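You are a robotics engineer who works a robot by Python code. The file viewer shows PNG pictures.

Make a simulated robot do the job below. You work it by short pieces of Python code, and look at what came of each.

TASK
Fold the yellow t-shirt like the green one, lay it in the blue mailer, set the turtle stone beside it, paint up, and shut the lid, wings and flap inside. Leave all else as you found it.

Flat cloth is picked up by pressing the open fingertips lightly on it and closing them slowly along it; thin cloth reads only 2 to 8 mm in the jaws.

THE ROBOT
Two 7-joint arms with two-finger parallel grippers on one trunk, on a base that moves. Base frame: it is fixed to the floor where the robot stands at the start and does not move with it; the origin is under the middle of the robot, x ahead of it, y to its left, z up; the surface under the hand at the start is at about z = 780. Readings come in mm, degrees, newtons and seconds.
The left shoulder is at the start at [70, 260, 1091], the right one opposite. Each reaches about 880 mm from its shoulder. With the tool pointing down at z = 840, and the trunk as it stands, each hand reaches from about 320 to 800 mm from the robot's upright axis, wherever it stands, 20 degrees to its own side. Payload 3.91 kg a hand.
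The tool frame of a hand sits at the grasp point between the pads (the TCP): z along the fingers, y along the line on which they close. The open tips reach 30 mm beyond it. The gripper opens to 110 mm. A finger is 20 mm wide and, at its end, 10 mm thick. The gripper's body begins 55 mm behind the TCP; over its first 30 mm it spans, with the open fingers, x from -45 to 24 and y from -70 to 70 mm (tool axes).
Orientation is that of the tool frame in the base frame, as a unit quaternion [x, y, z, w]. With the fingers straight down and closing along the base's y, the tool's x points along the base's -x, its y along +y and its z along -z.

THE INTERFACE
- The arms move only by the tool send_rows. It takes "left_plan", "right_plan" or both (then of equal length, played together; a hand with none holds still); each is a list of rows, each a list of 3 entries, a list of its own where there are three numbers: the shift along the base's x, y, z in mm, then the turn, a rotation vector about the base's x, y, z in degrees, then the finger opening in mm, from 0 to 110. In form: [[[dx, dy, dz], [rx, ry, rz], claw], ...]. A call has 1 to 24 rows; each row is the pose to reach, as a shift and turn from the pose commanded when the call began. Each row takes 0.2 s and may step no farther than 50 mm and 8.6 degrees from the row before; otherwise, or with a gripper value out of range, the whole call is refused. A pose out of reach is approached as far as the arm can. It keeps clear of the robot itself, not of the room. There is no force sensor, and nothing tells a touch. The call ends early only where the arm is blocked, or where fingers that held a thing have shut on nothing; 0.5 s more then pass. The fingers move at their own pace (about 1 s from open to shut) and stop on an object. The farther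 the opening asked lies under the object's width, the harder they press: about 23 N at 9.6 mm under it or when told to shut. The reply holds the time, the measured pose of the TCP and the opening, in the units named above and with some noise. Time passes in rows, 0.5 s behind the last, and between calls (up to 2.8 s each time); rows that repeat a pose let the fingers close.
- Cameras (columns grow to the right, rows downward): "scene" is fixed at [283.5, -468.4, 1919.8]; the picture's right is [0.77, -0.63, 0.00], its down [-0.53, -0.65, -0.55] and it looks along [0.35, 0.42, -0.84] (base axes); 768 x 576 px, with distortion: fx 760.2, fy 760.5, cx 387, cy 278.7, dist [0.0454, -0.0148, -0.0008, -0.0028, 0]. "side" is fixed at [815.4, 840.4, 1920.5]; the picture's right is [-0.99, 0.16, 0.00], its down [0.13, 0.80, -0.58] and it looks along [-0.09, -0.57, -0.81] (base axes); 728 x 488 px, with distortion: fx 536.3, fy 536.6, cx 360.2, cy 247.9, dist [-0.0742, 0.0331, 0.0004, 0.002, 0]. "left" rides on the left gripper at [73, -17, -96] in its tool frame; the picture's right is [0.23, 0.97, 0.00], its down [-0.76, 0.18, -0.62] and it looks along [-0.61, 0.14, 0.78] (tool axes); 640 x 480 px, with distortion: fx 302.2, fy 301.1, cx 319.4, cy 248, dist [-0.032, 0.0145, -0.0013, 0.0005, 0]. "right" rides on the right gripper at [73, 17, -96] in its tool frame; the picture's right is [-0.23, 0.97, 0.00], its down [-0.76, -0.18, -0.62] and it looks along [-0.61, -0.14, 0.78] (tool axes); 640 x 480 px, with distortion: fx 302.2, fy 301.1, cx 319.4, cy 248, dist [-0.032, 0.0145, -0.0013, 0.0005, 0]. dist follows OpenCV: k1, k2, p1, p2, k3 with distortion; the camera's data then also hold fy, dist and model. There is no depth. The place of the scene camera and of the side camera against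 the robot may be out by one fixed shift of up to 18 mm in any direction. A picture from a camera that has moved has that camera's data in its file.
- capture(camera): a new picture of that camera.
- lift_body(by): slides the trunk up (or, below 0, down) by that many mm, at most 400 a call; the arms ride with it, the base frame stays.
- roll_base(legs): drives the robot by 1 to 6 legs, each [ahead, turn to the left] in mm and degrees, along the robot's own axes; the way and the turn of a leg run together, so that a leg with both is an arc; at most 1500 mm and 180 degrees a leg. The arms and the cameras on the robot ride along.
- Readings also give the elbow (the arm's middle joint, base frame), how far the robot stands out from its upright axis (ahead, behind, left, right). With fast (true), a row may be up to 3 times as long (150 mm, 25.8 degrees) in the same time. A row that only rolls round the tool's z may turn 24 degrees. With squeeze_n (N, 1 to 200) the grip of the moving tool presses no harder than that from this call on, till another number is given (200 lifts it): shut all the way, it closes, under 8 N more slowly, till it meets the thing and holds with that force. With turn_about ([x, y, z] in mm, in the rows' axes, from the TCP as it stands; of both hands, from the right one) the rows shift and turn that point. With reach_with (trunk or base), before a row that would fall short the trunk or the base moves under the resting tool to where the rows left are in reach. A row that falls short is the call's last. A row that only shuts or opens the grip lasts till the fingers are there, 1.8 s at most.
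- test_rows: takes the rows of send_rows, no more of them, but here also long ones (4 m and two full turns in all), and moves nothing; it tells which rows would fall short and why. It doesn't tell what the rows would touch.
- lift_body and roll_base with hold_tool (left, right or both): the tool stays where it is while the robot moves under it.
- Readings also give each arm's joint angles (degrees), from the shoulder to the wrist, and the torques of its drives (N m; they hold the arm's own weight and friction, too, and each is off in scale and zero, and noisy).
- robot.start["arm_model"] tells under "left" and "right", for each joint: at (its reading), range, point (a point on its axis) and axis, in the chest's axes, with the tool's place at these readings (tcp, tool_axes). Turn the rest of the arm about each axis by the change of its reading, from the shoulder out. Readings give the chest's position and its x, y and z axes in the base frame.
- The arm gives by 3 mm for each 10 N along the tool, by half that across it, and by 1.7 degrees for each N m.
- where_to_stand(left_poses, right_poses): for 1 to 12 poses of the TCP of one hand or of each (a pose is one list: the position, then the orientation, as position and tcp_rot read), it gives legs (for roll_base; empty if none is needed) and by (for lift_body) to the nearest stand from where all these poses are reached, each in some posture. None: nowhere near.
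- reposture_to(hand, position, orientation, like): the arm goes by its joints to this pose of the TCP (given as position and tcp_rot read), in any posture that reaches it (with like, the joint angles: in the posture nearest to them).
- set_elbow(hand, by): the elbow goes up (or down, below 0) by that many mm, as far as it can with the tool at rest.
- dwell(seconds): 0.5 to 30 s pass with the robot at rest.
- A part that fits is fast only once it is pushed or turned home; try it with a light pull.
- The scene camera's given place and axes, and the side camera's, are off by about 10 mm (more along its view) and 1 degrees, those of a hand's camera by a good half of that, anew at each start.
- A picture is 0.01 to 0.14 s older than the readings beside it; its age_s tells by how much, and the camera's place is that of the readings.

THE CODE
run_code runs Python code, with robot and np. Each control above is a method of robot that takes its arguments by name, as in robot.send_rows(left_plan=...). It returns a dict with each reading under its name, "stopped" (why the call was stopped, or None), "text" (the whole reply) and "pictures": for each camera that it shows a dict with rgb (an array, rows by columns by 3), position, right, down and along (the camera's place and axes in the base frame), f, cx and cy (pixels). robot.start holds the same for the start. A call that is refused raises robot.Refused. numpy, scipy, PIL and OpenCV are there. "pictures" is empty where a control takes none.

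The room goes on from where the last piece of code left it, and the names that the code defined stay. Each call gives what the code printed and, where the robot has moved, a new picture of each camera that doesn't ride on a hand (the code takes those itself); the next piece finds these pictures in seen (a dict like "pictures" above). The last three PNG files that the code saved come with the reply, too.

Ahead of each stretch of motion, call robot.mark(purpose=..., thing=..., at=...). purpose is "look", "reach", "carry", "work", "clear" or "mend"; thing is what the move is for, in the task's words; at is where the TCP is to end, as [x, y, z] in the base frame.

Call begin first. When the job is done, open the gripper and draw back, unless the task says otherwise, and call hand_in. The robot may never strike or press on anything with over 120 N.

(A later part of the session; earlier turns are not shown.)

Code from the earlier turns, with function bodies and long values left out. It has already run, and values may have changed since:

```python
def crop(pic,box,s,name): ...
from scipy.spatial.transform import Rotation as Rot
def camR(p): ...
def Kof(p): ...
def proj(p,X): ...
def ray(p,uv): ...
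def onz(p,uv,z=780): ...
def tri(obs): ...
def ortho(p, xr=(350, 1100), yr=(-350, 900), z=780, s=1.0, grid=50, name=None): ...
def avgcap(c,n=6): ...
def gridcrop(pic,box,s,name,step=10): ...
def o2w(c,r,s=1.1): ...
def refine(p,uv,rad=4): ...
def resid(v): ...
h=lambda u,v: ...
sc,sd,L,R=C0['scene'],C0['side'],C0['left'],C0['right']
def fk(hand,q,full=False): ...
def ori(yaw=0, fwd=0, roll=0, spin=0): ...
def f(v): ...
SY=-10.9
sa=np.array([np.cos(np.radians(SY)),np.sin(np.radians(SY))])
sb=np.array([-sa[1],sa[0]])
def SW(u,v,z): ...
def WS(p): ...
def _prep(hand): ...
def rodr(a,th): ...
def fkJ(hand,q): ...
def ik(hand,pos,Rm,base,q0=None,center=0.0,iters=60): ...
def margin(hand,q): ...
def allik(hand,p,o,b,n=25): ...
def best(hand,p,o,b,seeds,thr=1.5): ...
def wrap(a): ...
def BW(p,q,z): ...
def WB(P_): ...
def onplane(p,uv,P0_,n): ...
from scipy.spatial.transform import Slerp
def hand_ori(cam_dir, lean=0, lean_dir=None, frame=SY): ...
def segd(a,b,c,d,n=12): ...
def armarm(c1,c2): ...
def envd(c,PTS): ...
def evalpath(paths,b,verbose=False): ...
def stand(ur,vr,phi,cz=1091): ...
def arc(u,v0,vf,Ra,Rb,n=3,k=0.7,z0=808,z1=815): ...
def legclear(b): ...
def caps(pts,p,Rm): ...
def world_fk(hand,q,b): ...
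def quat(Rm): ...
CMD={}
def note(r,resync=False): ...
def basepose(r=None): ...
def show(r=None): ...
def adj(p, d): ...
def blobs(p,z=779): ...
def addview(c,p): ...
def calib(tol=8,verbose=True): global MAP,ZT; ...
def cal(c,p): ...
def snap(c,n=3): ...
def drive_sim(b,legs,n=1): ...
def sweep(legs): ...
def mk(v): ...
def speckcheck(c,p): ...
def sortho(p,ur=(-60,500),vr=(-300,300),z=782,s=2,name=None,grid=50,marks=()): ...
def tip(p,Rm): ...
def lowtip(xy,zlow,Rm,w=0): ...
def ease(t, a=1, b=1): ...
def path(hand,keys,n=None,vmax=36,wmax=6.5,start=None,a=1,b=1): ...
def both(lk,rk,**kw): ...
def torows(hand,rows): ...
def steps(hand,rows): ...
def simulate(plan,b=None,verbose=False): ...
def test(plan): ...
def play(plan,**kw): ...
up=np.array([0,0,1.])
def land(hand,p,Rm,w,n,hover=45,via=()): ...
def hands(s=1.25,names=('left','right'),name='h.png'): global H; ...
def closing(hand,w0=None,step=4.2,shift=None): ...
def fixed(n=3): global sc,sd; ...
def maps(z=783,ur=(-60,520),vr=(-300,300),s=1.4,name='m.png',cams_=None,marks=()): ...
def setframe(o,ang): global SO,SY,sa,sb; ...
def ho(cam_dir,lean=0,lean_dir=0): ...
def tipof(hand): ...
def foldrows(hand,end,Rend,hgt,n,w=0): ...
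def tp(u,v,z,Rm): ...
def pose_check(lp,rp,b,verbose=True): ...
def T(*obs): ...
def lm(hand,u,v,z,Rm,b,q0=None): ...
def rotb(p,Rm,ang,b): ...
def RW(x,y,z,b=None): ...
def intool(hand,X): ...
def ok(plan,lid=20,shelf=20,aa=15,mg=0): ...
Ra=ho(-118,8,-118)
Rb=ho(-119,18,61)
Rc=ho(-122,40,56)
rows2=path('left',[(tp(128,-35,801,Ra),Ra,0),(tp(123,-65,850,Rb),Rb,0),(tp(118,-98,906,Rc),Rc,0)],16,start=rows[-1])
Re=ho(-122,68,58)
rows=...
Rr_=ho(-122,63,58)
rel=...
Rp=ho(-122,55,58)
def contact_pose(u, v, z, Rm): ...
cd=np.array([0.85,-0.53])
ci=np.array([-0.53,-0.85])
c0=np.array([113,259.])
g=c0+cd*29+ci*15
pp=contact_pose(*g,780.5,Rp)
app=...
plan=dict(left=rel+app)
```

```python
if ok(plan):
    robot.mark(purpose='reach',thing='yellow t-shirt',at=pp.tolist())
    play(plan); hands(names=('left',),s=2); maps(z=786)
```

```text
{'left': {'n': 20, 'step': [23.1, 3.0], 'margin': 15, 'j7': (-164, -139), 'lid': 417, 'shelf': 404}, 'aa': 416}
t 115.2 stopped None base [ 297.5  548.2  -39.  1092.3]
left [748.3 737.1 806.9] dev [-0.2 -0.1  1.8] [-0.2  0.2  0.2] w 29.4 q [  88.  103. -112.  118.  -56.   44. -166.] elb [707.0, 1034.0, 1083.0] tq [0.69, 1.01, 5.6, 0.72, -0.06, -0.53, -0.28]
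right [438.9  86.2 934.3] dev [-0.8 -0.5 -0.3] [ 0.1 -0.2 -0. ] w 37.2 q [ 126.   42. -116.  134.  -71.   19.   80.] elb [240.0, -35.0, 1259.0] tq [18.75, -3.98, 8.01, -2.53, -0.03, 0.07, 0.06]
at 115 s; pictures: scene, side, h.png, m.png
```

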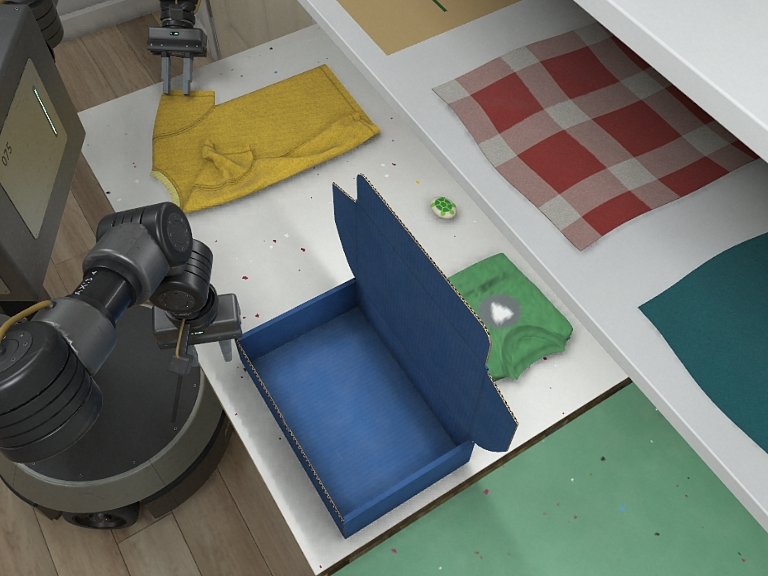

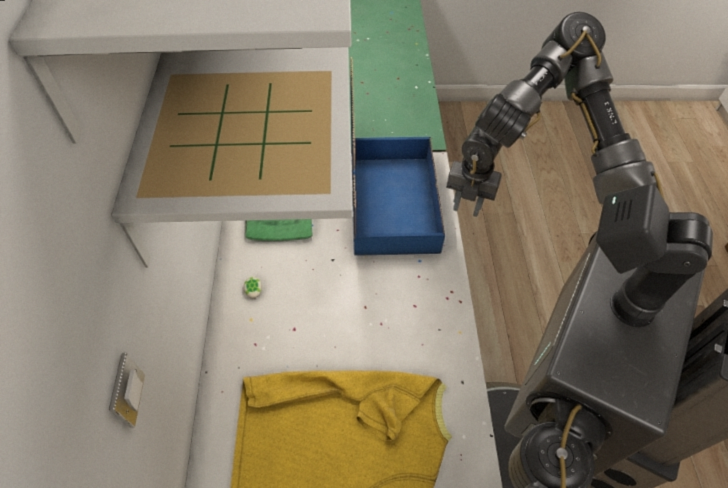

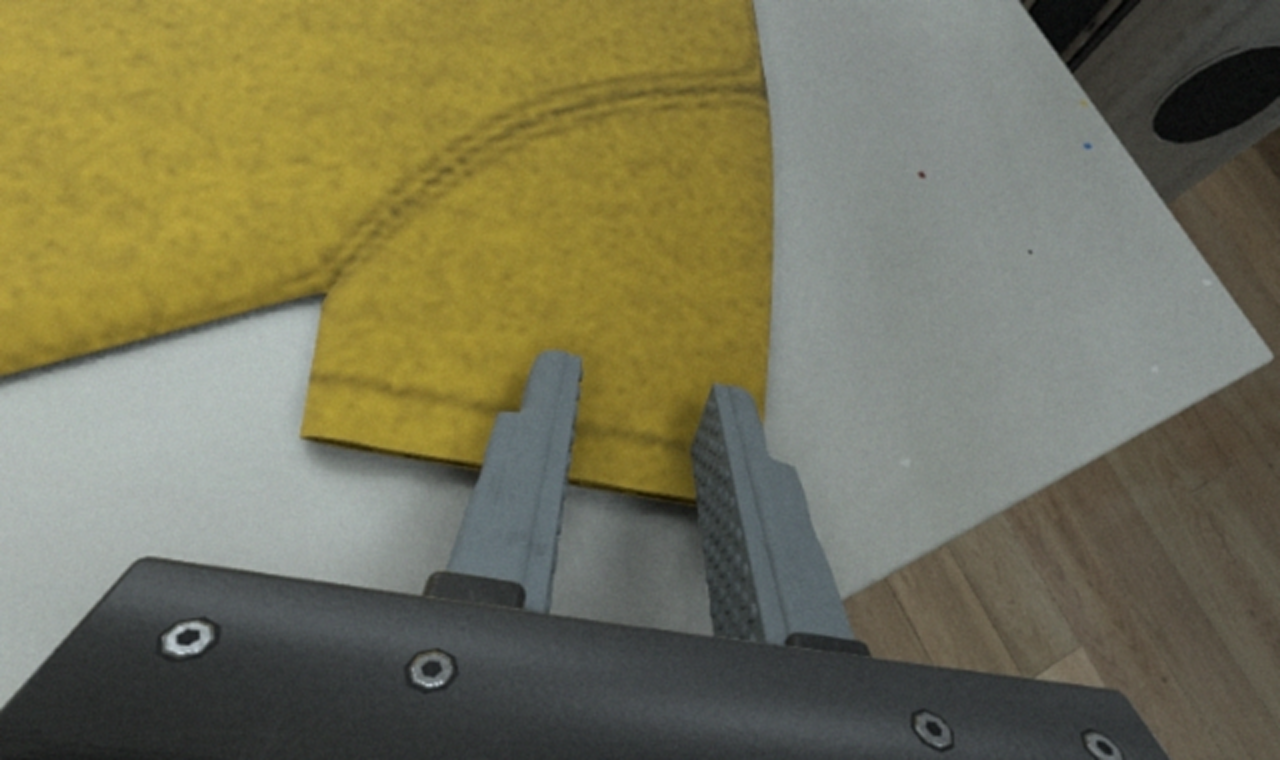

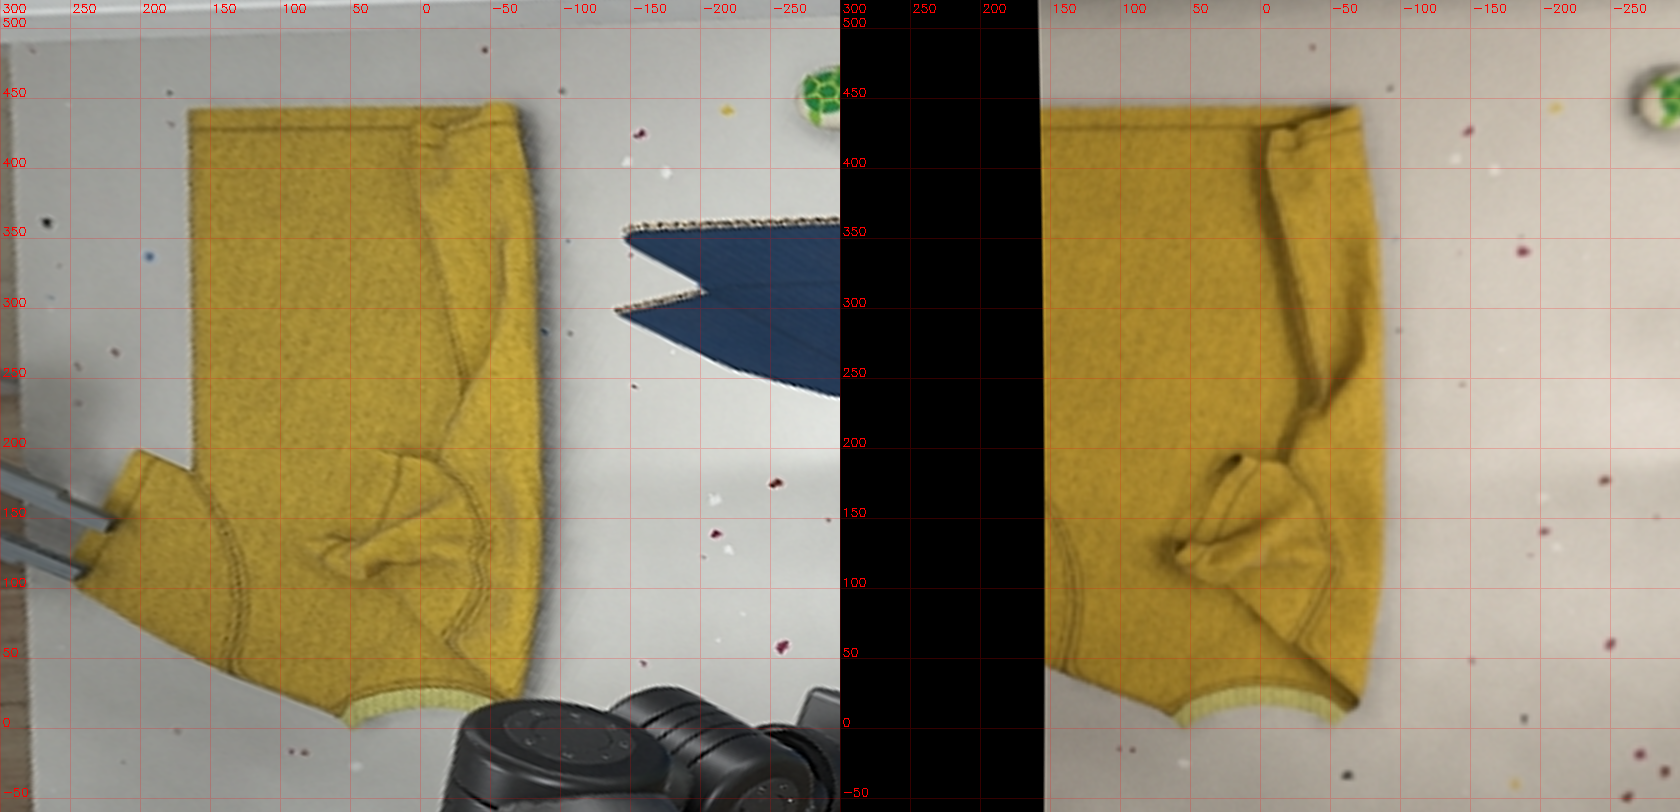

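```python
sh=np.r_[(cd[0]*sa+cd[1]*sb)*6,0]
robot.mark(purpose='work',thing='yellow t-shirt',at=pp.tolist())
play(dict(left=closing('left',shift=sh))); hands(names=('left',),s=2)
```

```text
t 123.4 stopped None base [ 297.6  548.2  -39.  1092.3]
left [751.9 733.3 806.9] dev [-1.2  0.1  1.8] [-0.2  0.3  0.1] w 3.2 q [  88.  102. -112.  117.  -55.   44. -166.] elb [712.0, 1032.0, 1083.0] tq [1.08, 0.72, 5.76, 0.82, 0.15, -0.54, -0.29]
right [439.   86.3 934.6] dev [-0.7 -0.4  0. ] [-0.  -0.2 -0. ] w 37.2 q [ 126.   42. -116.  134.  -71.   19.   80.] elb [240.0, -35.0, 1259.0] tq [18.61, -3.54, 7.33, -2.82, 0.03, 0.09, 0.11]
at 123 s; pictures: scene, side, h.png
```

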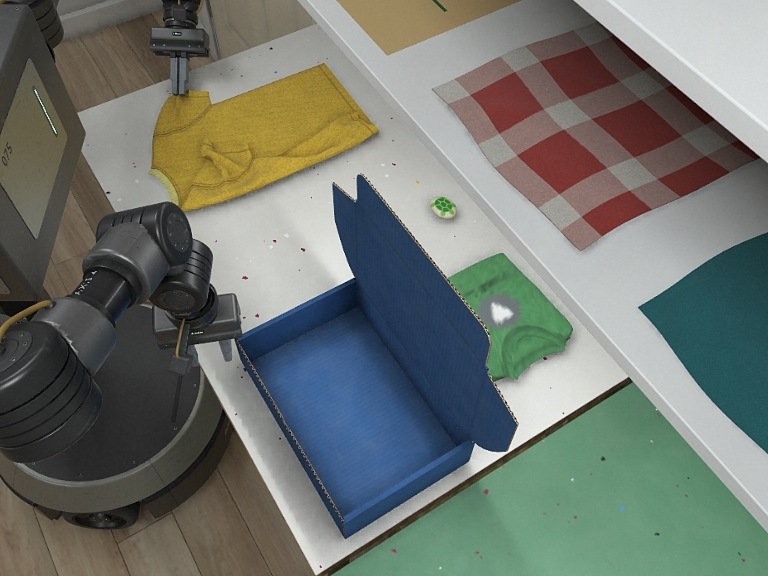

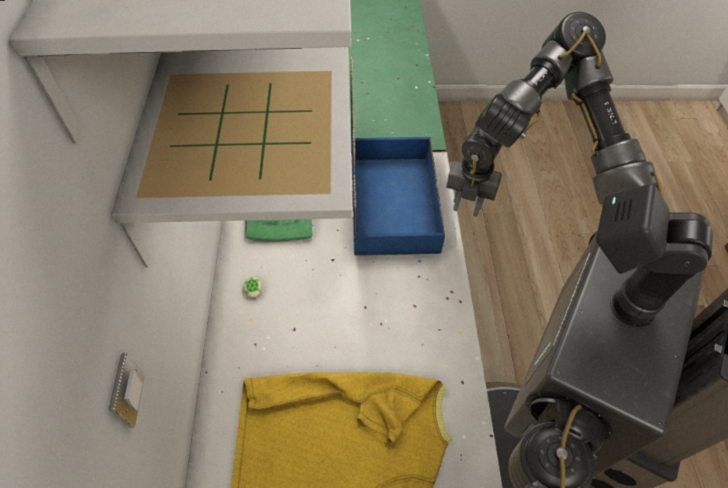

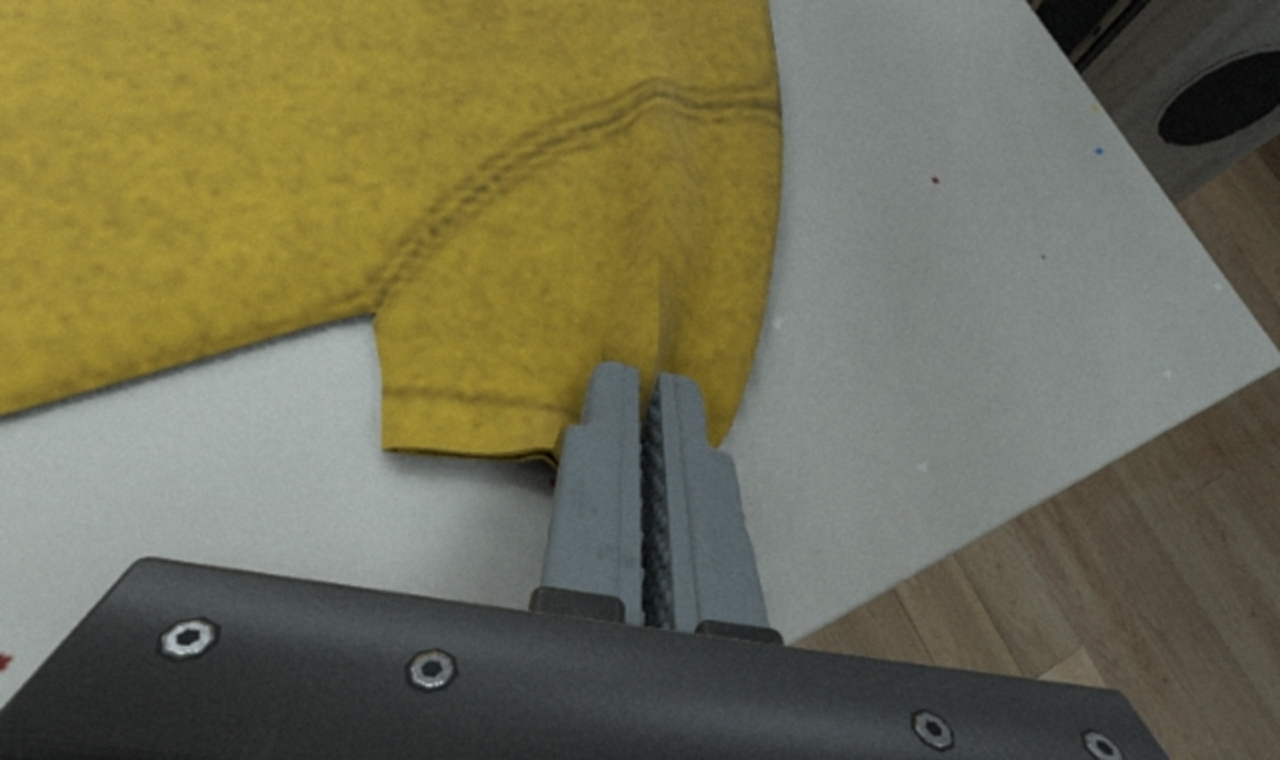

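```python
Rend=ho(-58,42,-58)
def foldrows2(hand,end,Rend,hgt,n,w=0,lead=0.9):
    t0=tipof(hand); sl=Slerp([0,1],Rot.from_matrix([CMD[hand][1],Rend])); rows=[]
    for k in range(1,n+1):
        t=k/n; s=0.6*t+0.4*ease(t); th=np.pi*s; c=(1-np.cos(th))/2
        p=t0+(end-t0)*c+up*hgt*np.sin(th); Rm=sl(min(1,s/lead)).as_matrix(); rows.append((tip(p,Rm),Rm,w))
    return rows
rows=foldrows2('left',SW(130,-18,824),Rend,92,24,lead=1.0)
plan=dict(left=rows)
if ok(plan):
    robot.mark(purpose='work',thing='yellow t-shirt',at=rows[-1][0].tolist())
    play(plan); hands(names=('left',),s=2); maps(z=786); gridcrop(sc,(140,50,390,235),6,'a.png',step=20)
```

```text
{'left': {'n': 24, 'step': [21.5, 5.6], 'margin': -12, 'j7': (-161, -32), 'lid': 125, 'shelf': 71}, 'aa': 257}
NOT RUN
at 123 s; pictures: none, as the robot has not moved
```

```python
simulate(plan,verbose=True); print(test(plan))
```

```text
left [752. 732. 814.] [  86.  103. -108.  119.  -57.   41. -162.] 0.0 [ 708. 1034. 1087.]
left [752. 730. 824.] [  85.  104. -104.  122.  -58.   39. -157.] 0.0 [ 704. 1036. 1091.]
left [750. 726. 835.] [  84.  104.  -99.  125.  -60.   37. -151.] 0.0 [ 701. 1037. 1095.]
left [749. 721. 847.] [  83.  104.  -94.  129.  -62.   35. -144.] 0.0 [ 702. 1037. 1098.]
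left [747. 713. 860.] [  82.  103.  -88.  133.  -64.   33. -136.] 0.0 [ 707. 1034. 1101.]
left [745. 702. 873.] [  81.  102.  -82.  136.  -67.   31. -126.] 0.0 [ 718. 1027. 1103.]
left [742. 690. 885.] [  81.   98.  -76.  140.  -70.   30. -116.] 0.0 [ 735. 1016. 1104.]
left [739. 675. 897.] [  78.   94.  -67.  143.  -74.   30. -105.] 0.7 [ 759.  997. 1104.]
left [736. 658. 907.] [112.  87. -98. 143. -78.  32. -96.] 9.4 [ 789.  969. 1108.]
left [732. 639. 916.] [ 152.   74. -146.  143.  -64.   29.  -87.] 12.2 [ 803.  935. 1188.]
left [728. 619. 922.] [ 149.   63. -146.  143.  -57.   28.  -78.] 12.6 [ 815.  889. 1238.]
left [725. 598. 927.] [ 147.   53. -146.  143.  -51.   27.  -68.] 9.4 [ 819.  838. 1278.]
left [721. 577. 929.] [ 145.   44. -146.  143.  -46.   26.  -59.] 2.7 [ 816.  787. 1310.]
left [718. 557. 928.] [ 137.   42. -134.  141.  -53.   28.  -51.] 0.0 [ 833.  753. 1295.]
left [714. 538. 925.] [ 131.   38. -127.  138.  -57.   30.  -45.] 0.0 [ 842.  714. 1286.]
left [712. 520. 920.] [ 127.   33. -124.  135.  -60.   32.  -41.] 0.0 [ 845.  676. 1279.]
left [709. 505. 913.] [ 124.   28. -122.  131.  -62.   34.  -38.] 0.0 [ 844.  641. 1271.]
left [707. 492. 904.] [ 121.   24. -122.  127.  -64.   36.  -36.] 0.0 [ 840.  609. 1264.]
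left [706. 481. 895.] [ 119.   20. -123.  123.  -65.   39.  -35.] 0.0 [ 834.  581. 1256.]
left [705. 473. 885.] [ 117.   16. -125.  119.  -66.   41.  -34.] 0.0 [ 828.  556. 1247.]
left [704. 467. 874.] [ 116.   13. -127.  115.  -66.   43.  -33.] 0.0 [ 821.  535. 1238.]
left [704. 462. 864.] [ 114.   10. -129.  112.  -67.   45.  -33.] 0.0 [ 815.  517. 1229.]
left [704. 460. 855.] [ 113.    8. -130.  109.  -67.   46.  -32.] 0.0 [ 809.  502. 1219.]
left [704. 458. 846.] [ 111.    6. -132.  107.  -68.   48.  -32.] 0.0 [ 804.  490. 1210.]
left hand would fall short: row 10, 11, 12, 13, 17, 18, 19, 20, 21, 22, 23, 24 (row 10: joint 2, 4 at its end (1 is at the shoulder); short by 11.0 mm and 3.0 degrees; another posture of the arm reaches the last pose; with reach_with the robot looks for a place from which the rows are in reach)
at 123 s; pictures: scene, side
```

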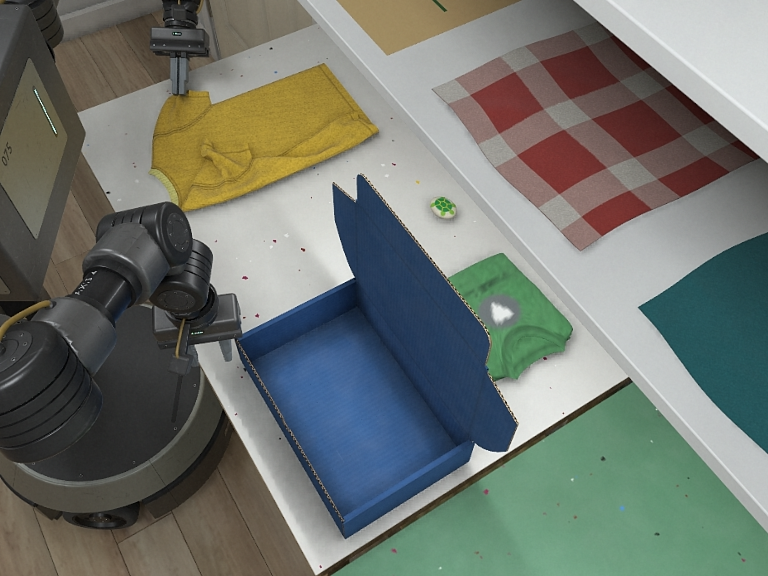

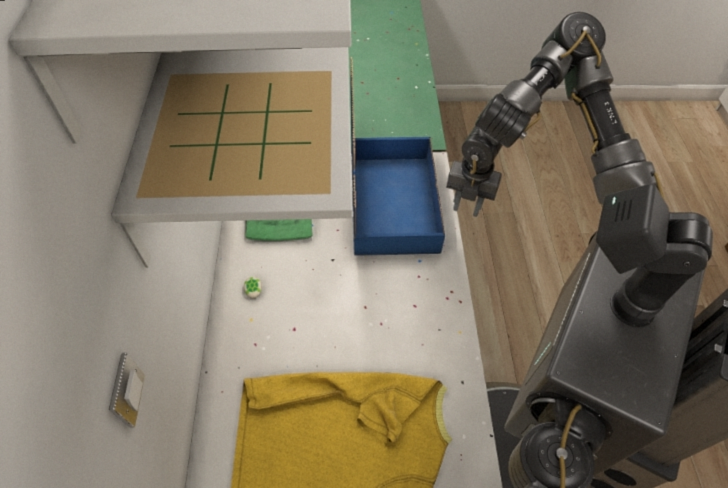

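```python
def addlean(rows,ang,dirdeg,prof):
    out=[]; a=np.radians(SY+dirdeg); ax=[-np.sin(a),np.cos(a),0]
    for k,(p,Rm,w) in enumerate(rows):
        t=p+30*Rm[:,2]; R2=rodr(ax,np.radians(ang*prof((k+1)/len(rows))))@Rm; out.append((tip(t,R2),R2,w))
    return out
for ang in (15,22,28):
    rows=addlean(foldrows2('left',SW(130,-18,824),Rend,84,24,lead=1.0),ang,0,lambda t:np.sin(np.pi*t**0.85)**1.0)
    plan=dict(left=rows); print(simulate(plan)); print(test(plan))
```

```text
{'left': {'n': 24, 'step': [21.5, 5.6], 'margin': 3, 'j7': (-160, -32), 'lid': 125, 'shelf': 71}, 'aa': 257}
every row is in reach
{'left': {'n': 24, 'step': [21.5, 5.6], 'margin': 3, 'j7': (-160, -32), 'lid': 125, 'shelf': 71}, 'aa': 257}
every row is in reach
{'left': {'n': 24, 'step': [21.5, 6.6], 'margin': 3, 'j7': (-160, -32), 'lid': 125, 'shelf': 71}, 'aa': 257}
every row is in reach
at 123 s; pictures: scene, side
```

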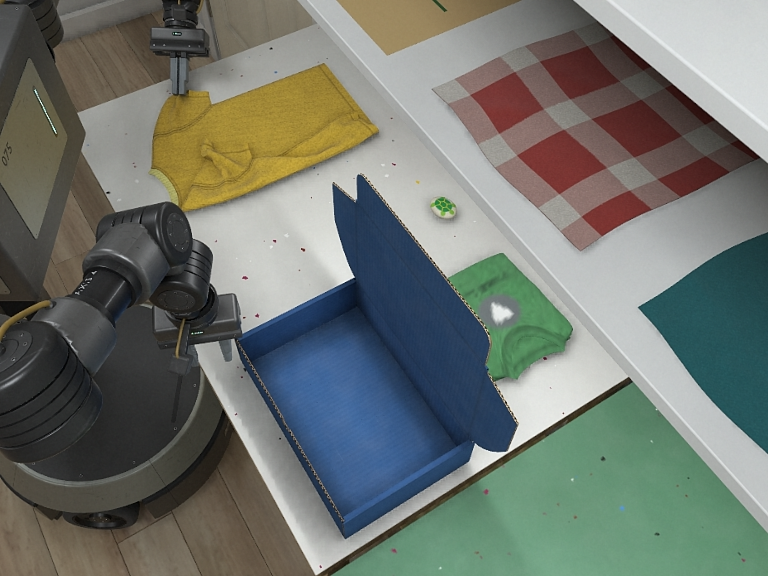

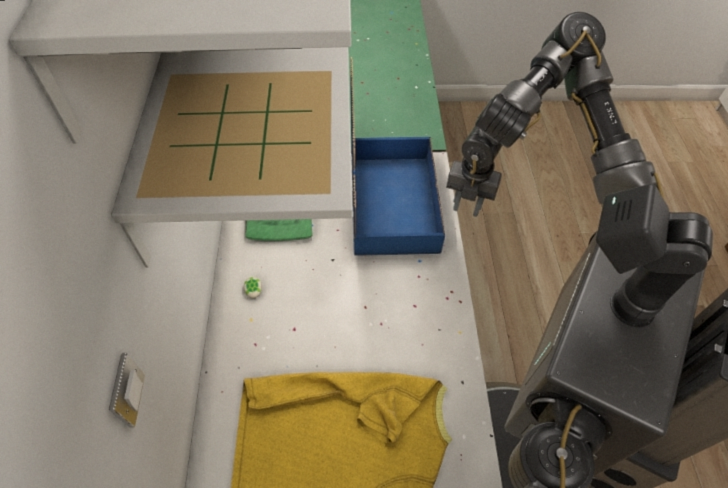

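```python
rows=addlean(foldrows2('left',SW(130,-18,824),Rend,86,24,lead=1.0),18,0,lambda t:np.sin(np.pi*t**0.85))
plan=dict(left=rows)
if ok(plan):
    robot.mark(purpose='work',thing='yellow t-shirt',at=rows[-1][0].tolist())
    play(plan); hands(names=('left',),s=2); maps(z=786); gridcrop(sc,(140,50,390,235),6,'a.png',step=20)
```

```text
{'left': {'n': 24, 'step': [21.5, 5.6], 'margin': 3, 'j7': (-160, -32), 'lid': 125, 'shelf': 71}, 'aa': 257}
t 128.8 stopped None base [ 298.1  548.2  -39.  1092.1]
left [703.6 458.4 846.5] dev [-0.4  0.   0.2] [ 0.  -0.1  0. ] w 2.9 q [ 109.    7. -128.  106.  -74.   46.  -34.] elb [814.0, 495.0, 1196.0] tq [21.78, 1.18, 5.71, -0.76, -0.63, 0.51, -0.22]
right [439.5  86.3 934.5] dev [-0.2 -0.4 -0.1] [0. 0. 0.] w 37.2 q [ 126.   42. -116.  134.  -71.   19.   80.] elb [240.0, -35.0, 1259.0] tq [18.41, -3.69, 7.73, -2.8, 0.09, -0.02, 0.15]
at 129 s; pictures: scene, side, h.png, m.png, a.png
```

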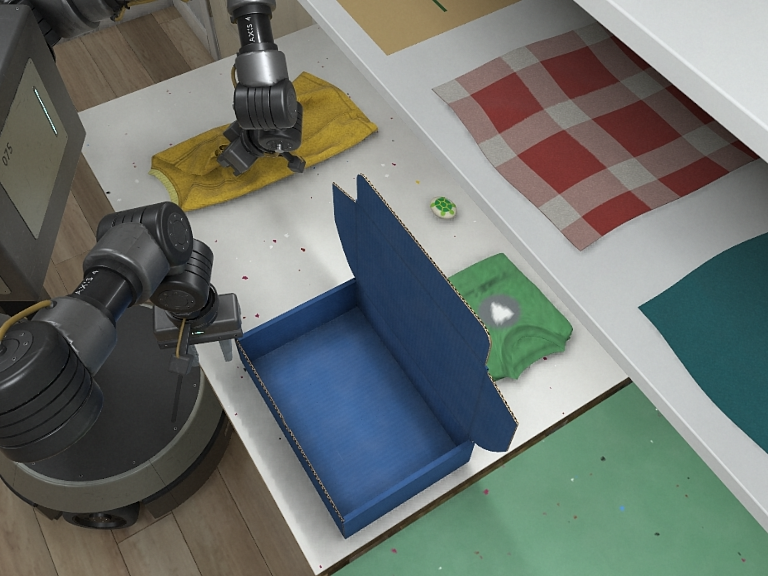

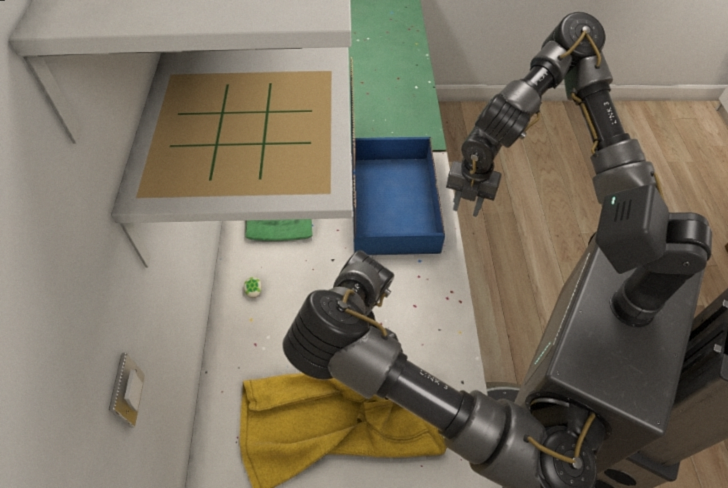

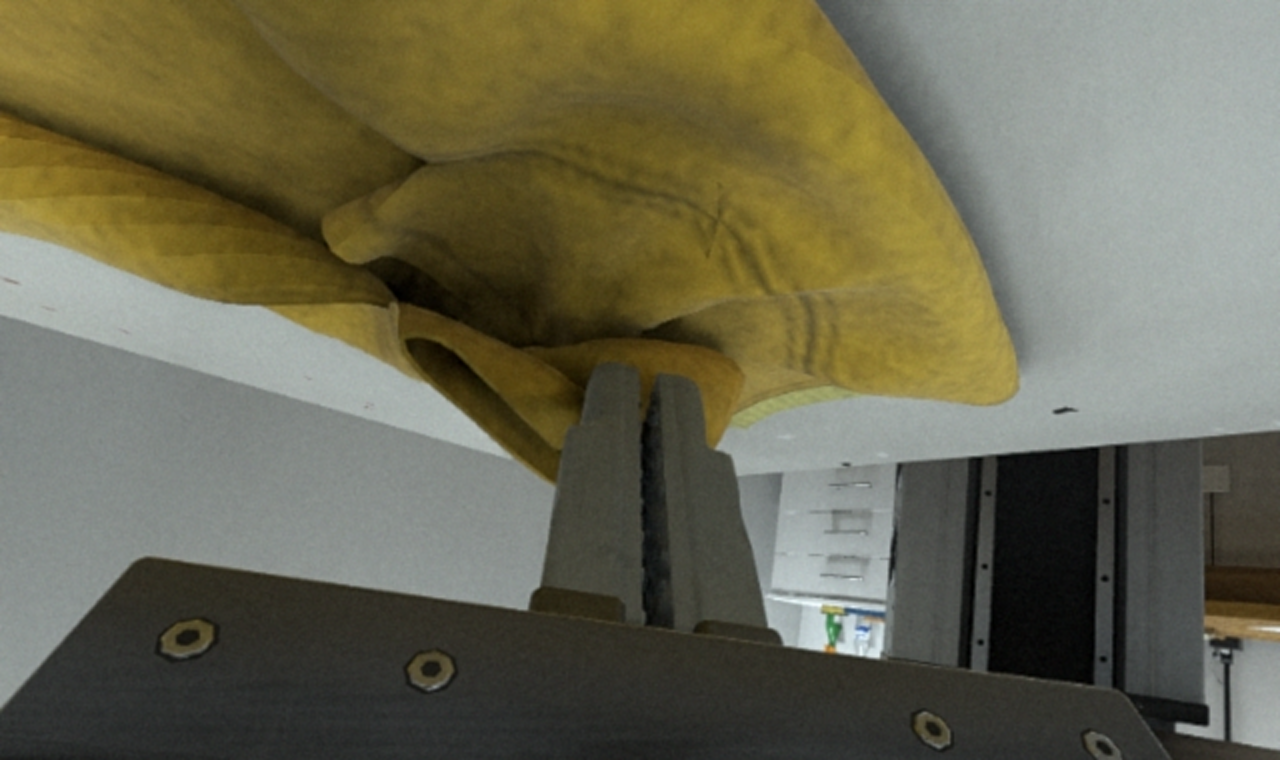

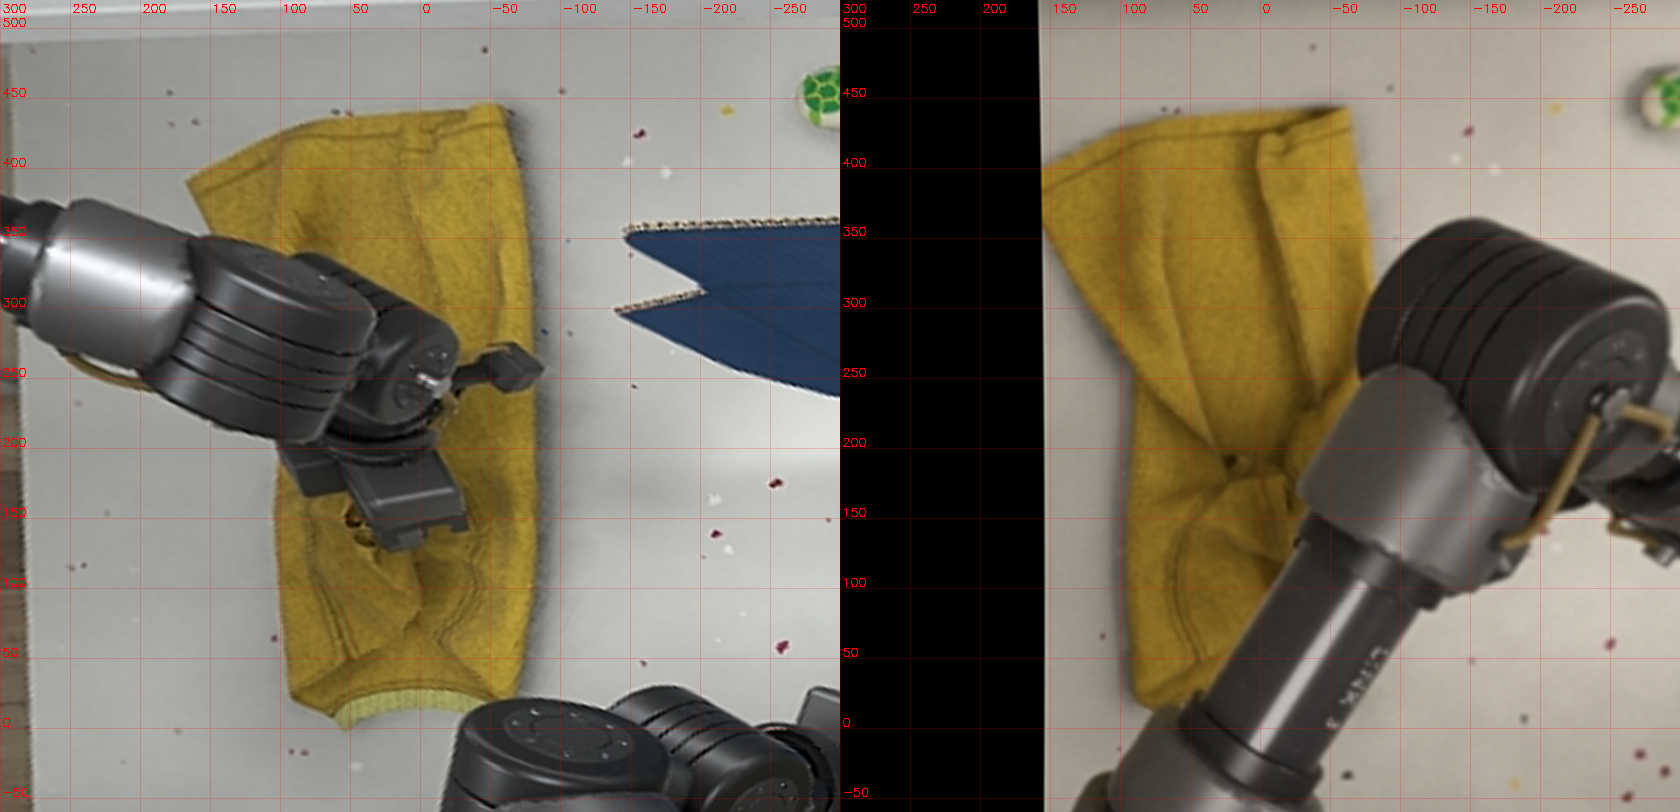

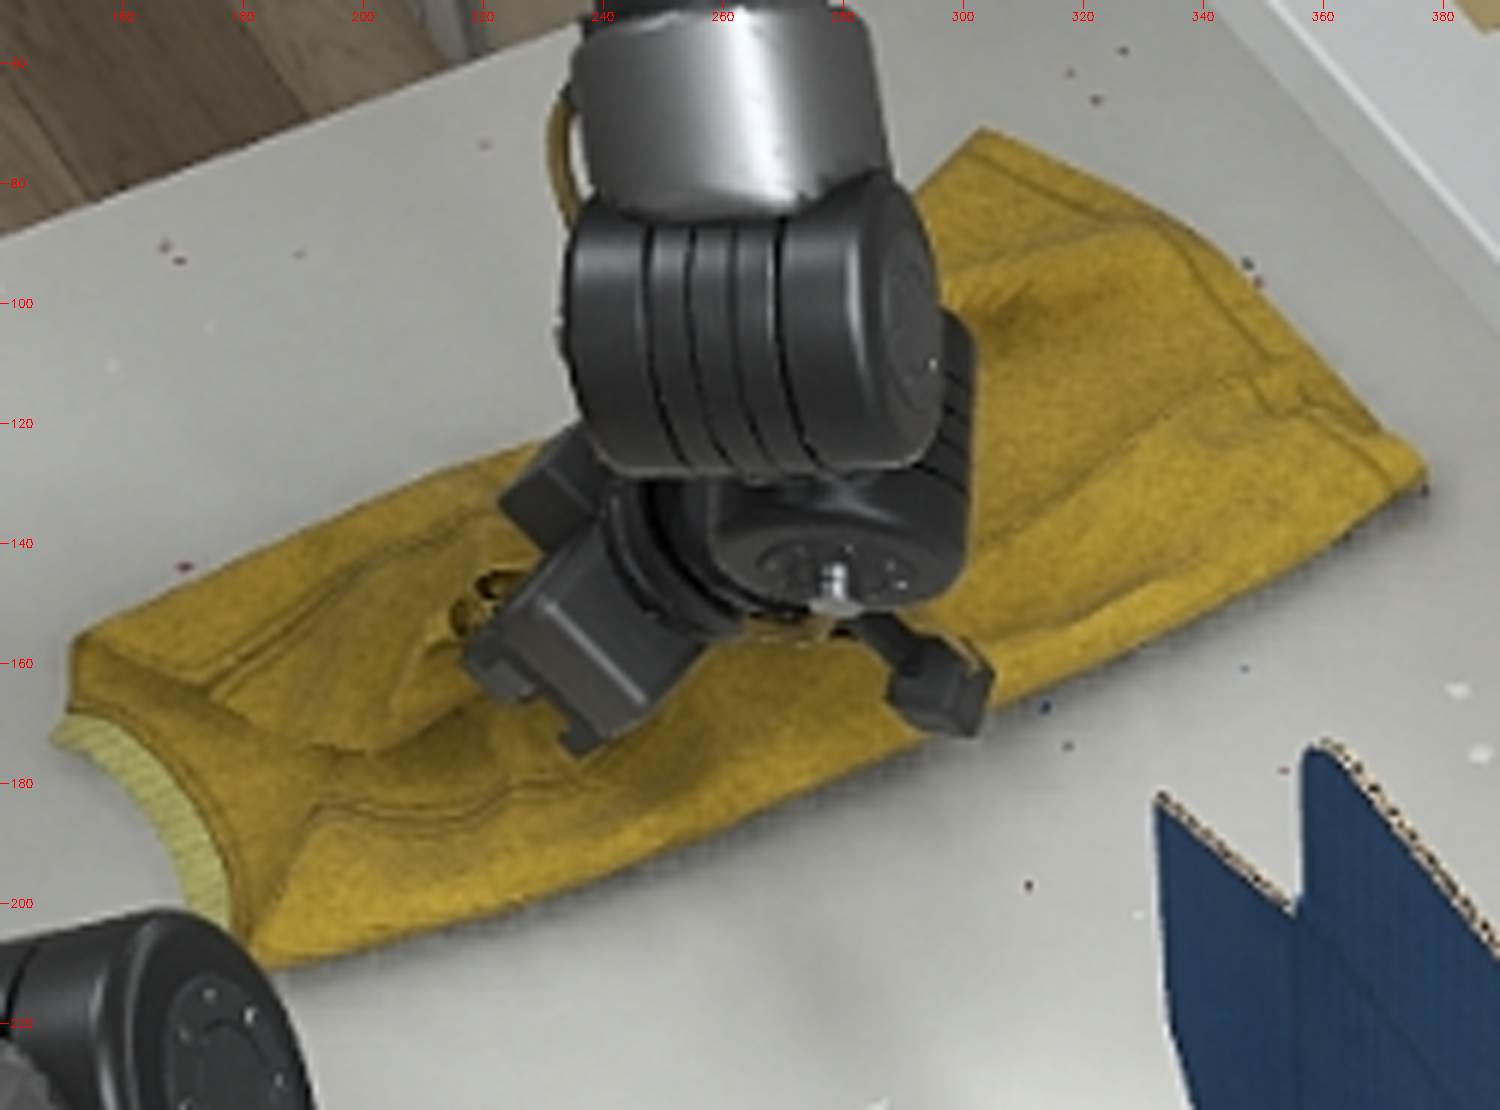

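```python
Re2=ho(-58,46,-58)
rel=[(tp(130,-25,823,ho(-58,44,-58)),ho(-58,44,-58),0),(tp(130,-33,821,Re2),Re2,0),(tp(130,-36,820,Re2),Re2,10),(tp(132,-40,820,Re2),Re2,20),(tp(135,-46,822,Re2),Re2,28)]
Rh=ho(-110,35,70); Rm1=ho(-62,36,-58); Rm2=ho(-85,12,0)
rows=rel+path('left',[(tp(150,-66,850,Rm1),Rm1,30),(tp(250,20,880,Rm2),Rm2,30),(tp(372,150,850,Rh),Rh,30)],19,start=rel[-1],a=0.6)
plan=dict(left=rows)
if ok(plan):
    robot.mark(purpose='reach',thing='yellow t-shirt',at=rows[-1][0].tolist())
    play(plan); hands(names=('left',),s=2); maps(z=783); gridcrop(sc,(140,50,390,235),6,'a.png',step=20)
```

```text
{'left': {'n': 24, 'step': [25.6, 6.0], 'margin': 10, 'j7': (-147, -35), 'lid': 84, 'shelf': 41}, 'aa': 223}
t 134.2 stopped None base [ 298.1  548.5  -39.  1093.5]
left [969.7 619.5 874.8] dev [-0.7  0.5  0.2] [ 0.1 -0.   0. ] w 31.1 q [ 114.   73. -122.   90.  -63.   38. -147.] elb [841.0, 898.0, 1135.0] tq [14.51, -7.36, 8.89, -0.3, 0.62, 0.37, -0.25]
right [439.4  86.5 934.6] dev [-0.3 -0.2  0. ] [0. 0. 0.] w 37.2 q [ 126.   42. -116.  134.  -71.   18.   80.] elb [240.0, -35.0, 1260.0] tq [19.13, -3.8, 7.22, -2.7, -0.02, 0.01, 0.09]
at 134 s; pictures: scene, side, h.png, m.png, a.png
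```

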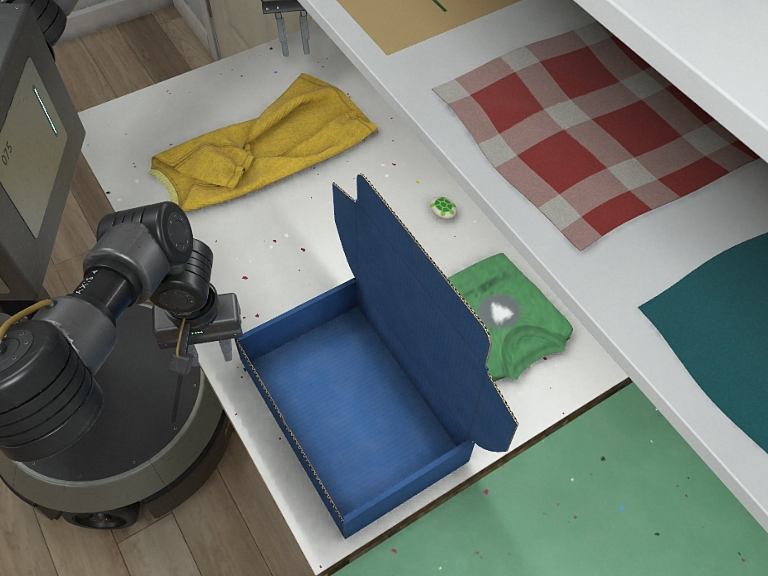

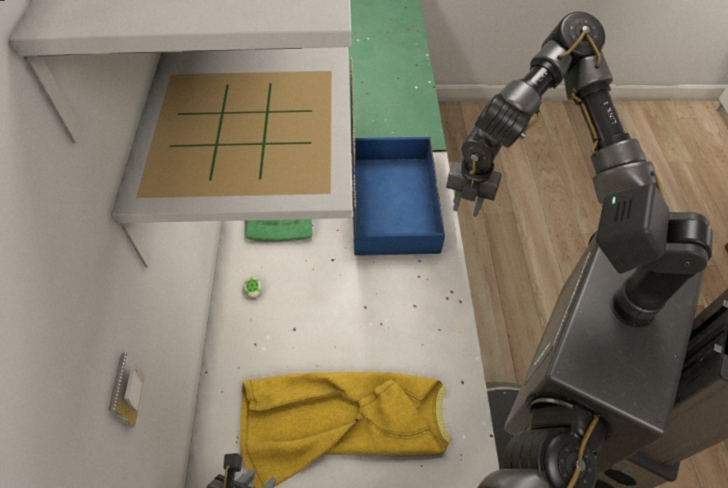

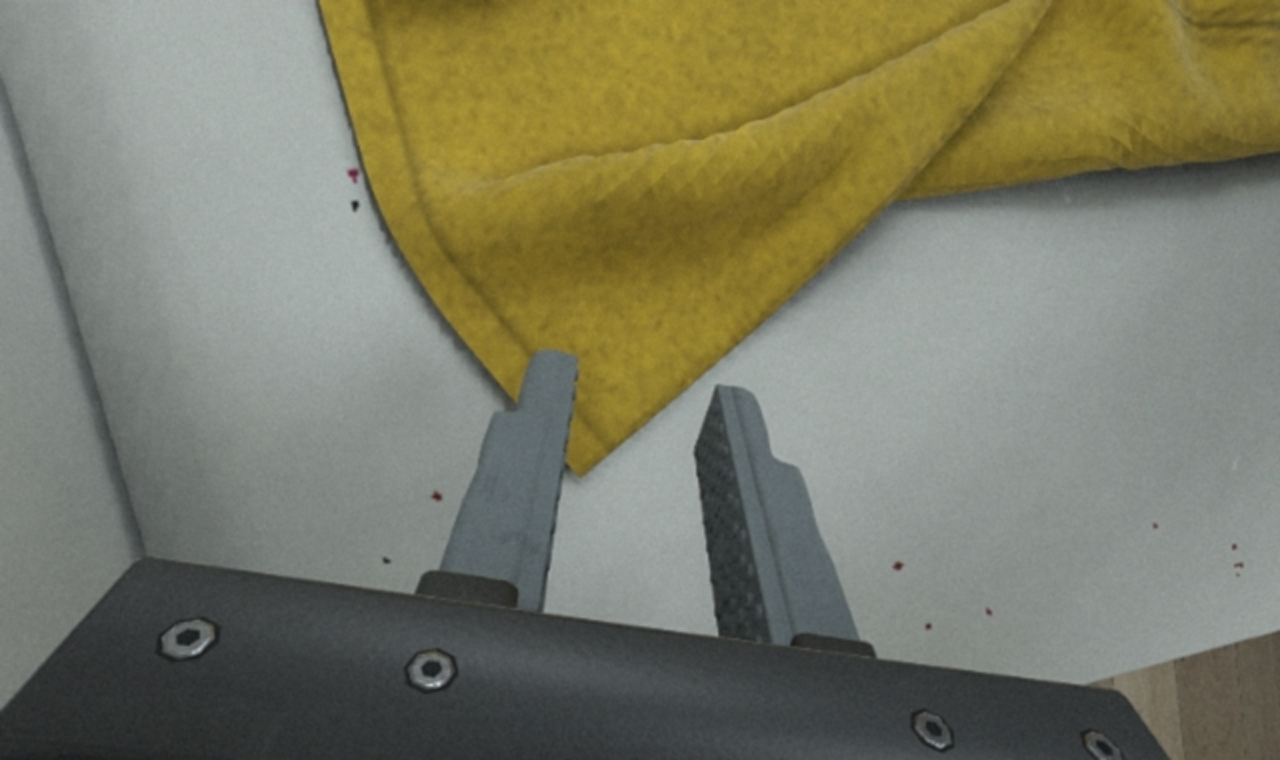

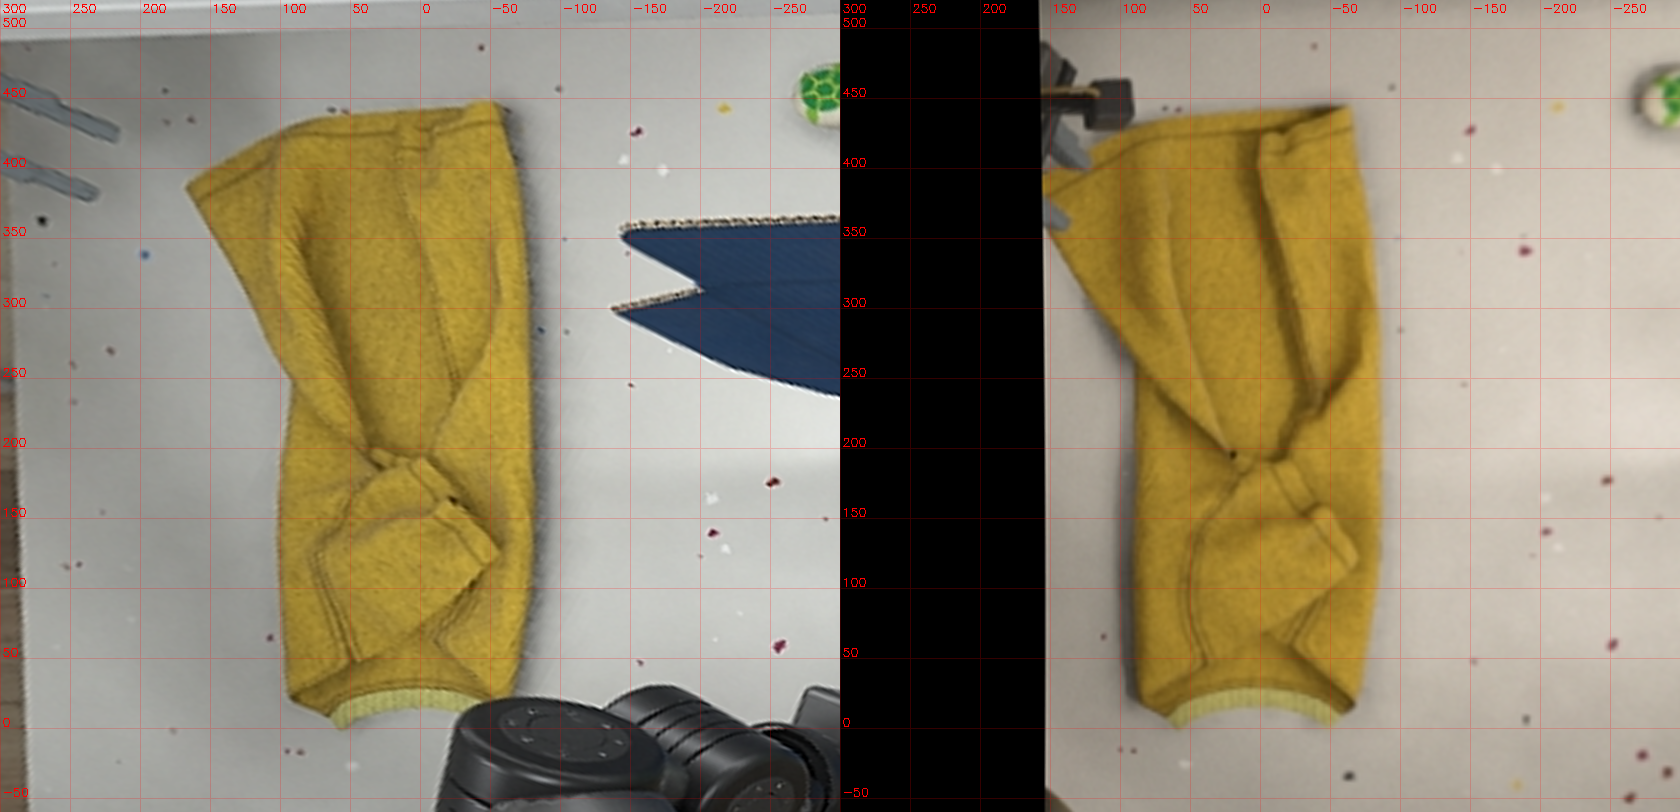

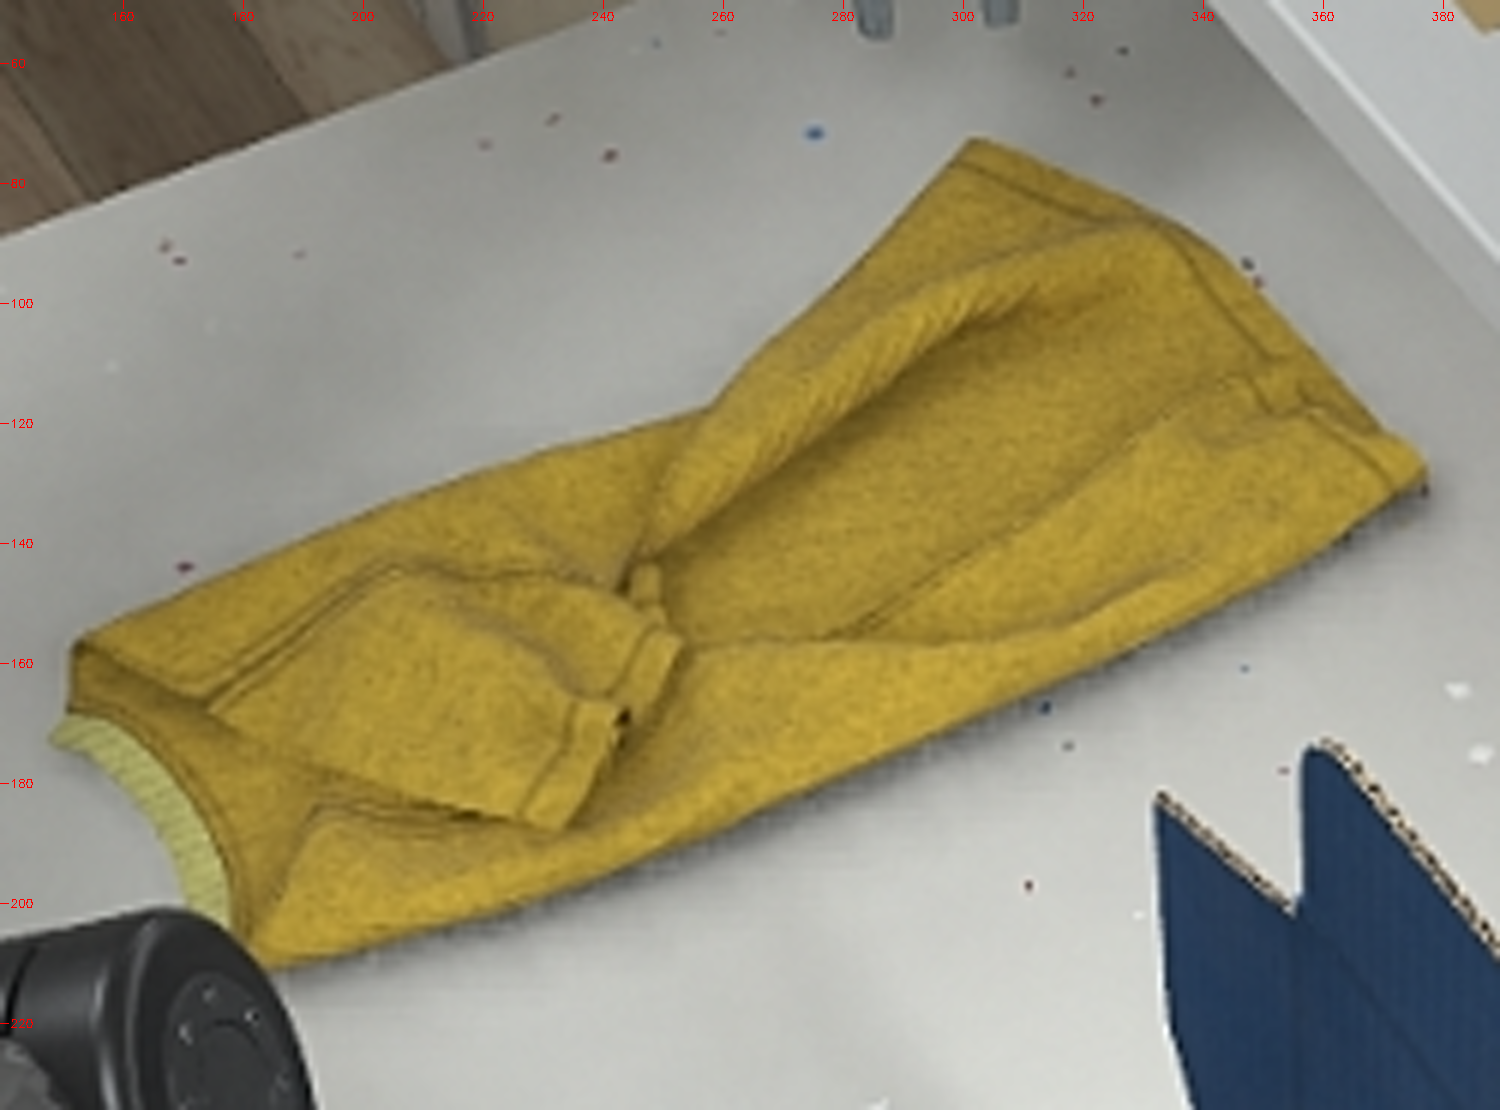

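```python
b=basepose()
for d in (-30,-45,-60,-75,-90):
    print(d,[lm('left',419,56,805,ho(d,l,d),b) for l in (20,30,35,40,45,50)])
Lh=H['left']; print(WS(onz(Lh,[(290,238),(447,100),(205,135)],782)))
```

```text
-30 [1, -27, -43, -59, -75, -90]
-45 [1, -24, -40, -55, -71, -87]
-60 [3, -16, -32, -47, -62, -78]
-75 [5, -5, -19, -34, -49, -64]
-90 [8, 1, -4, -18, -32, -47]
[[386.1 169.6]
 [255.6  89.7]
 [429.6  91.9]]
at 134 s; pictures: none, as the robot has not moved
```

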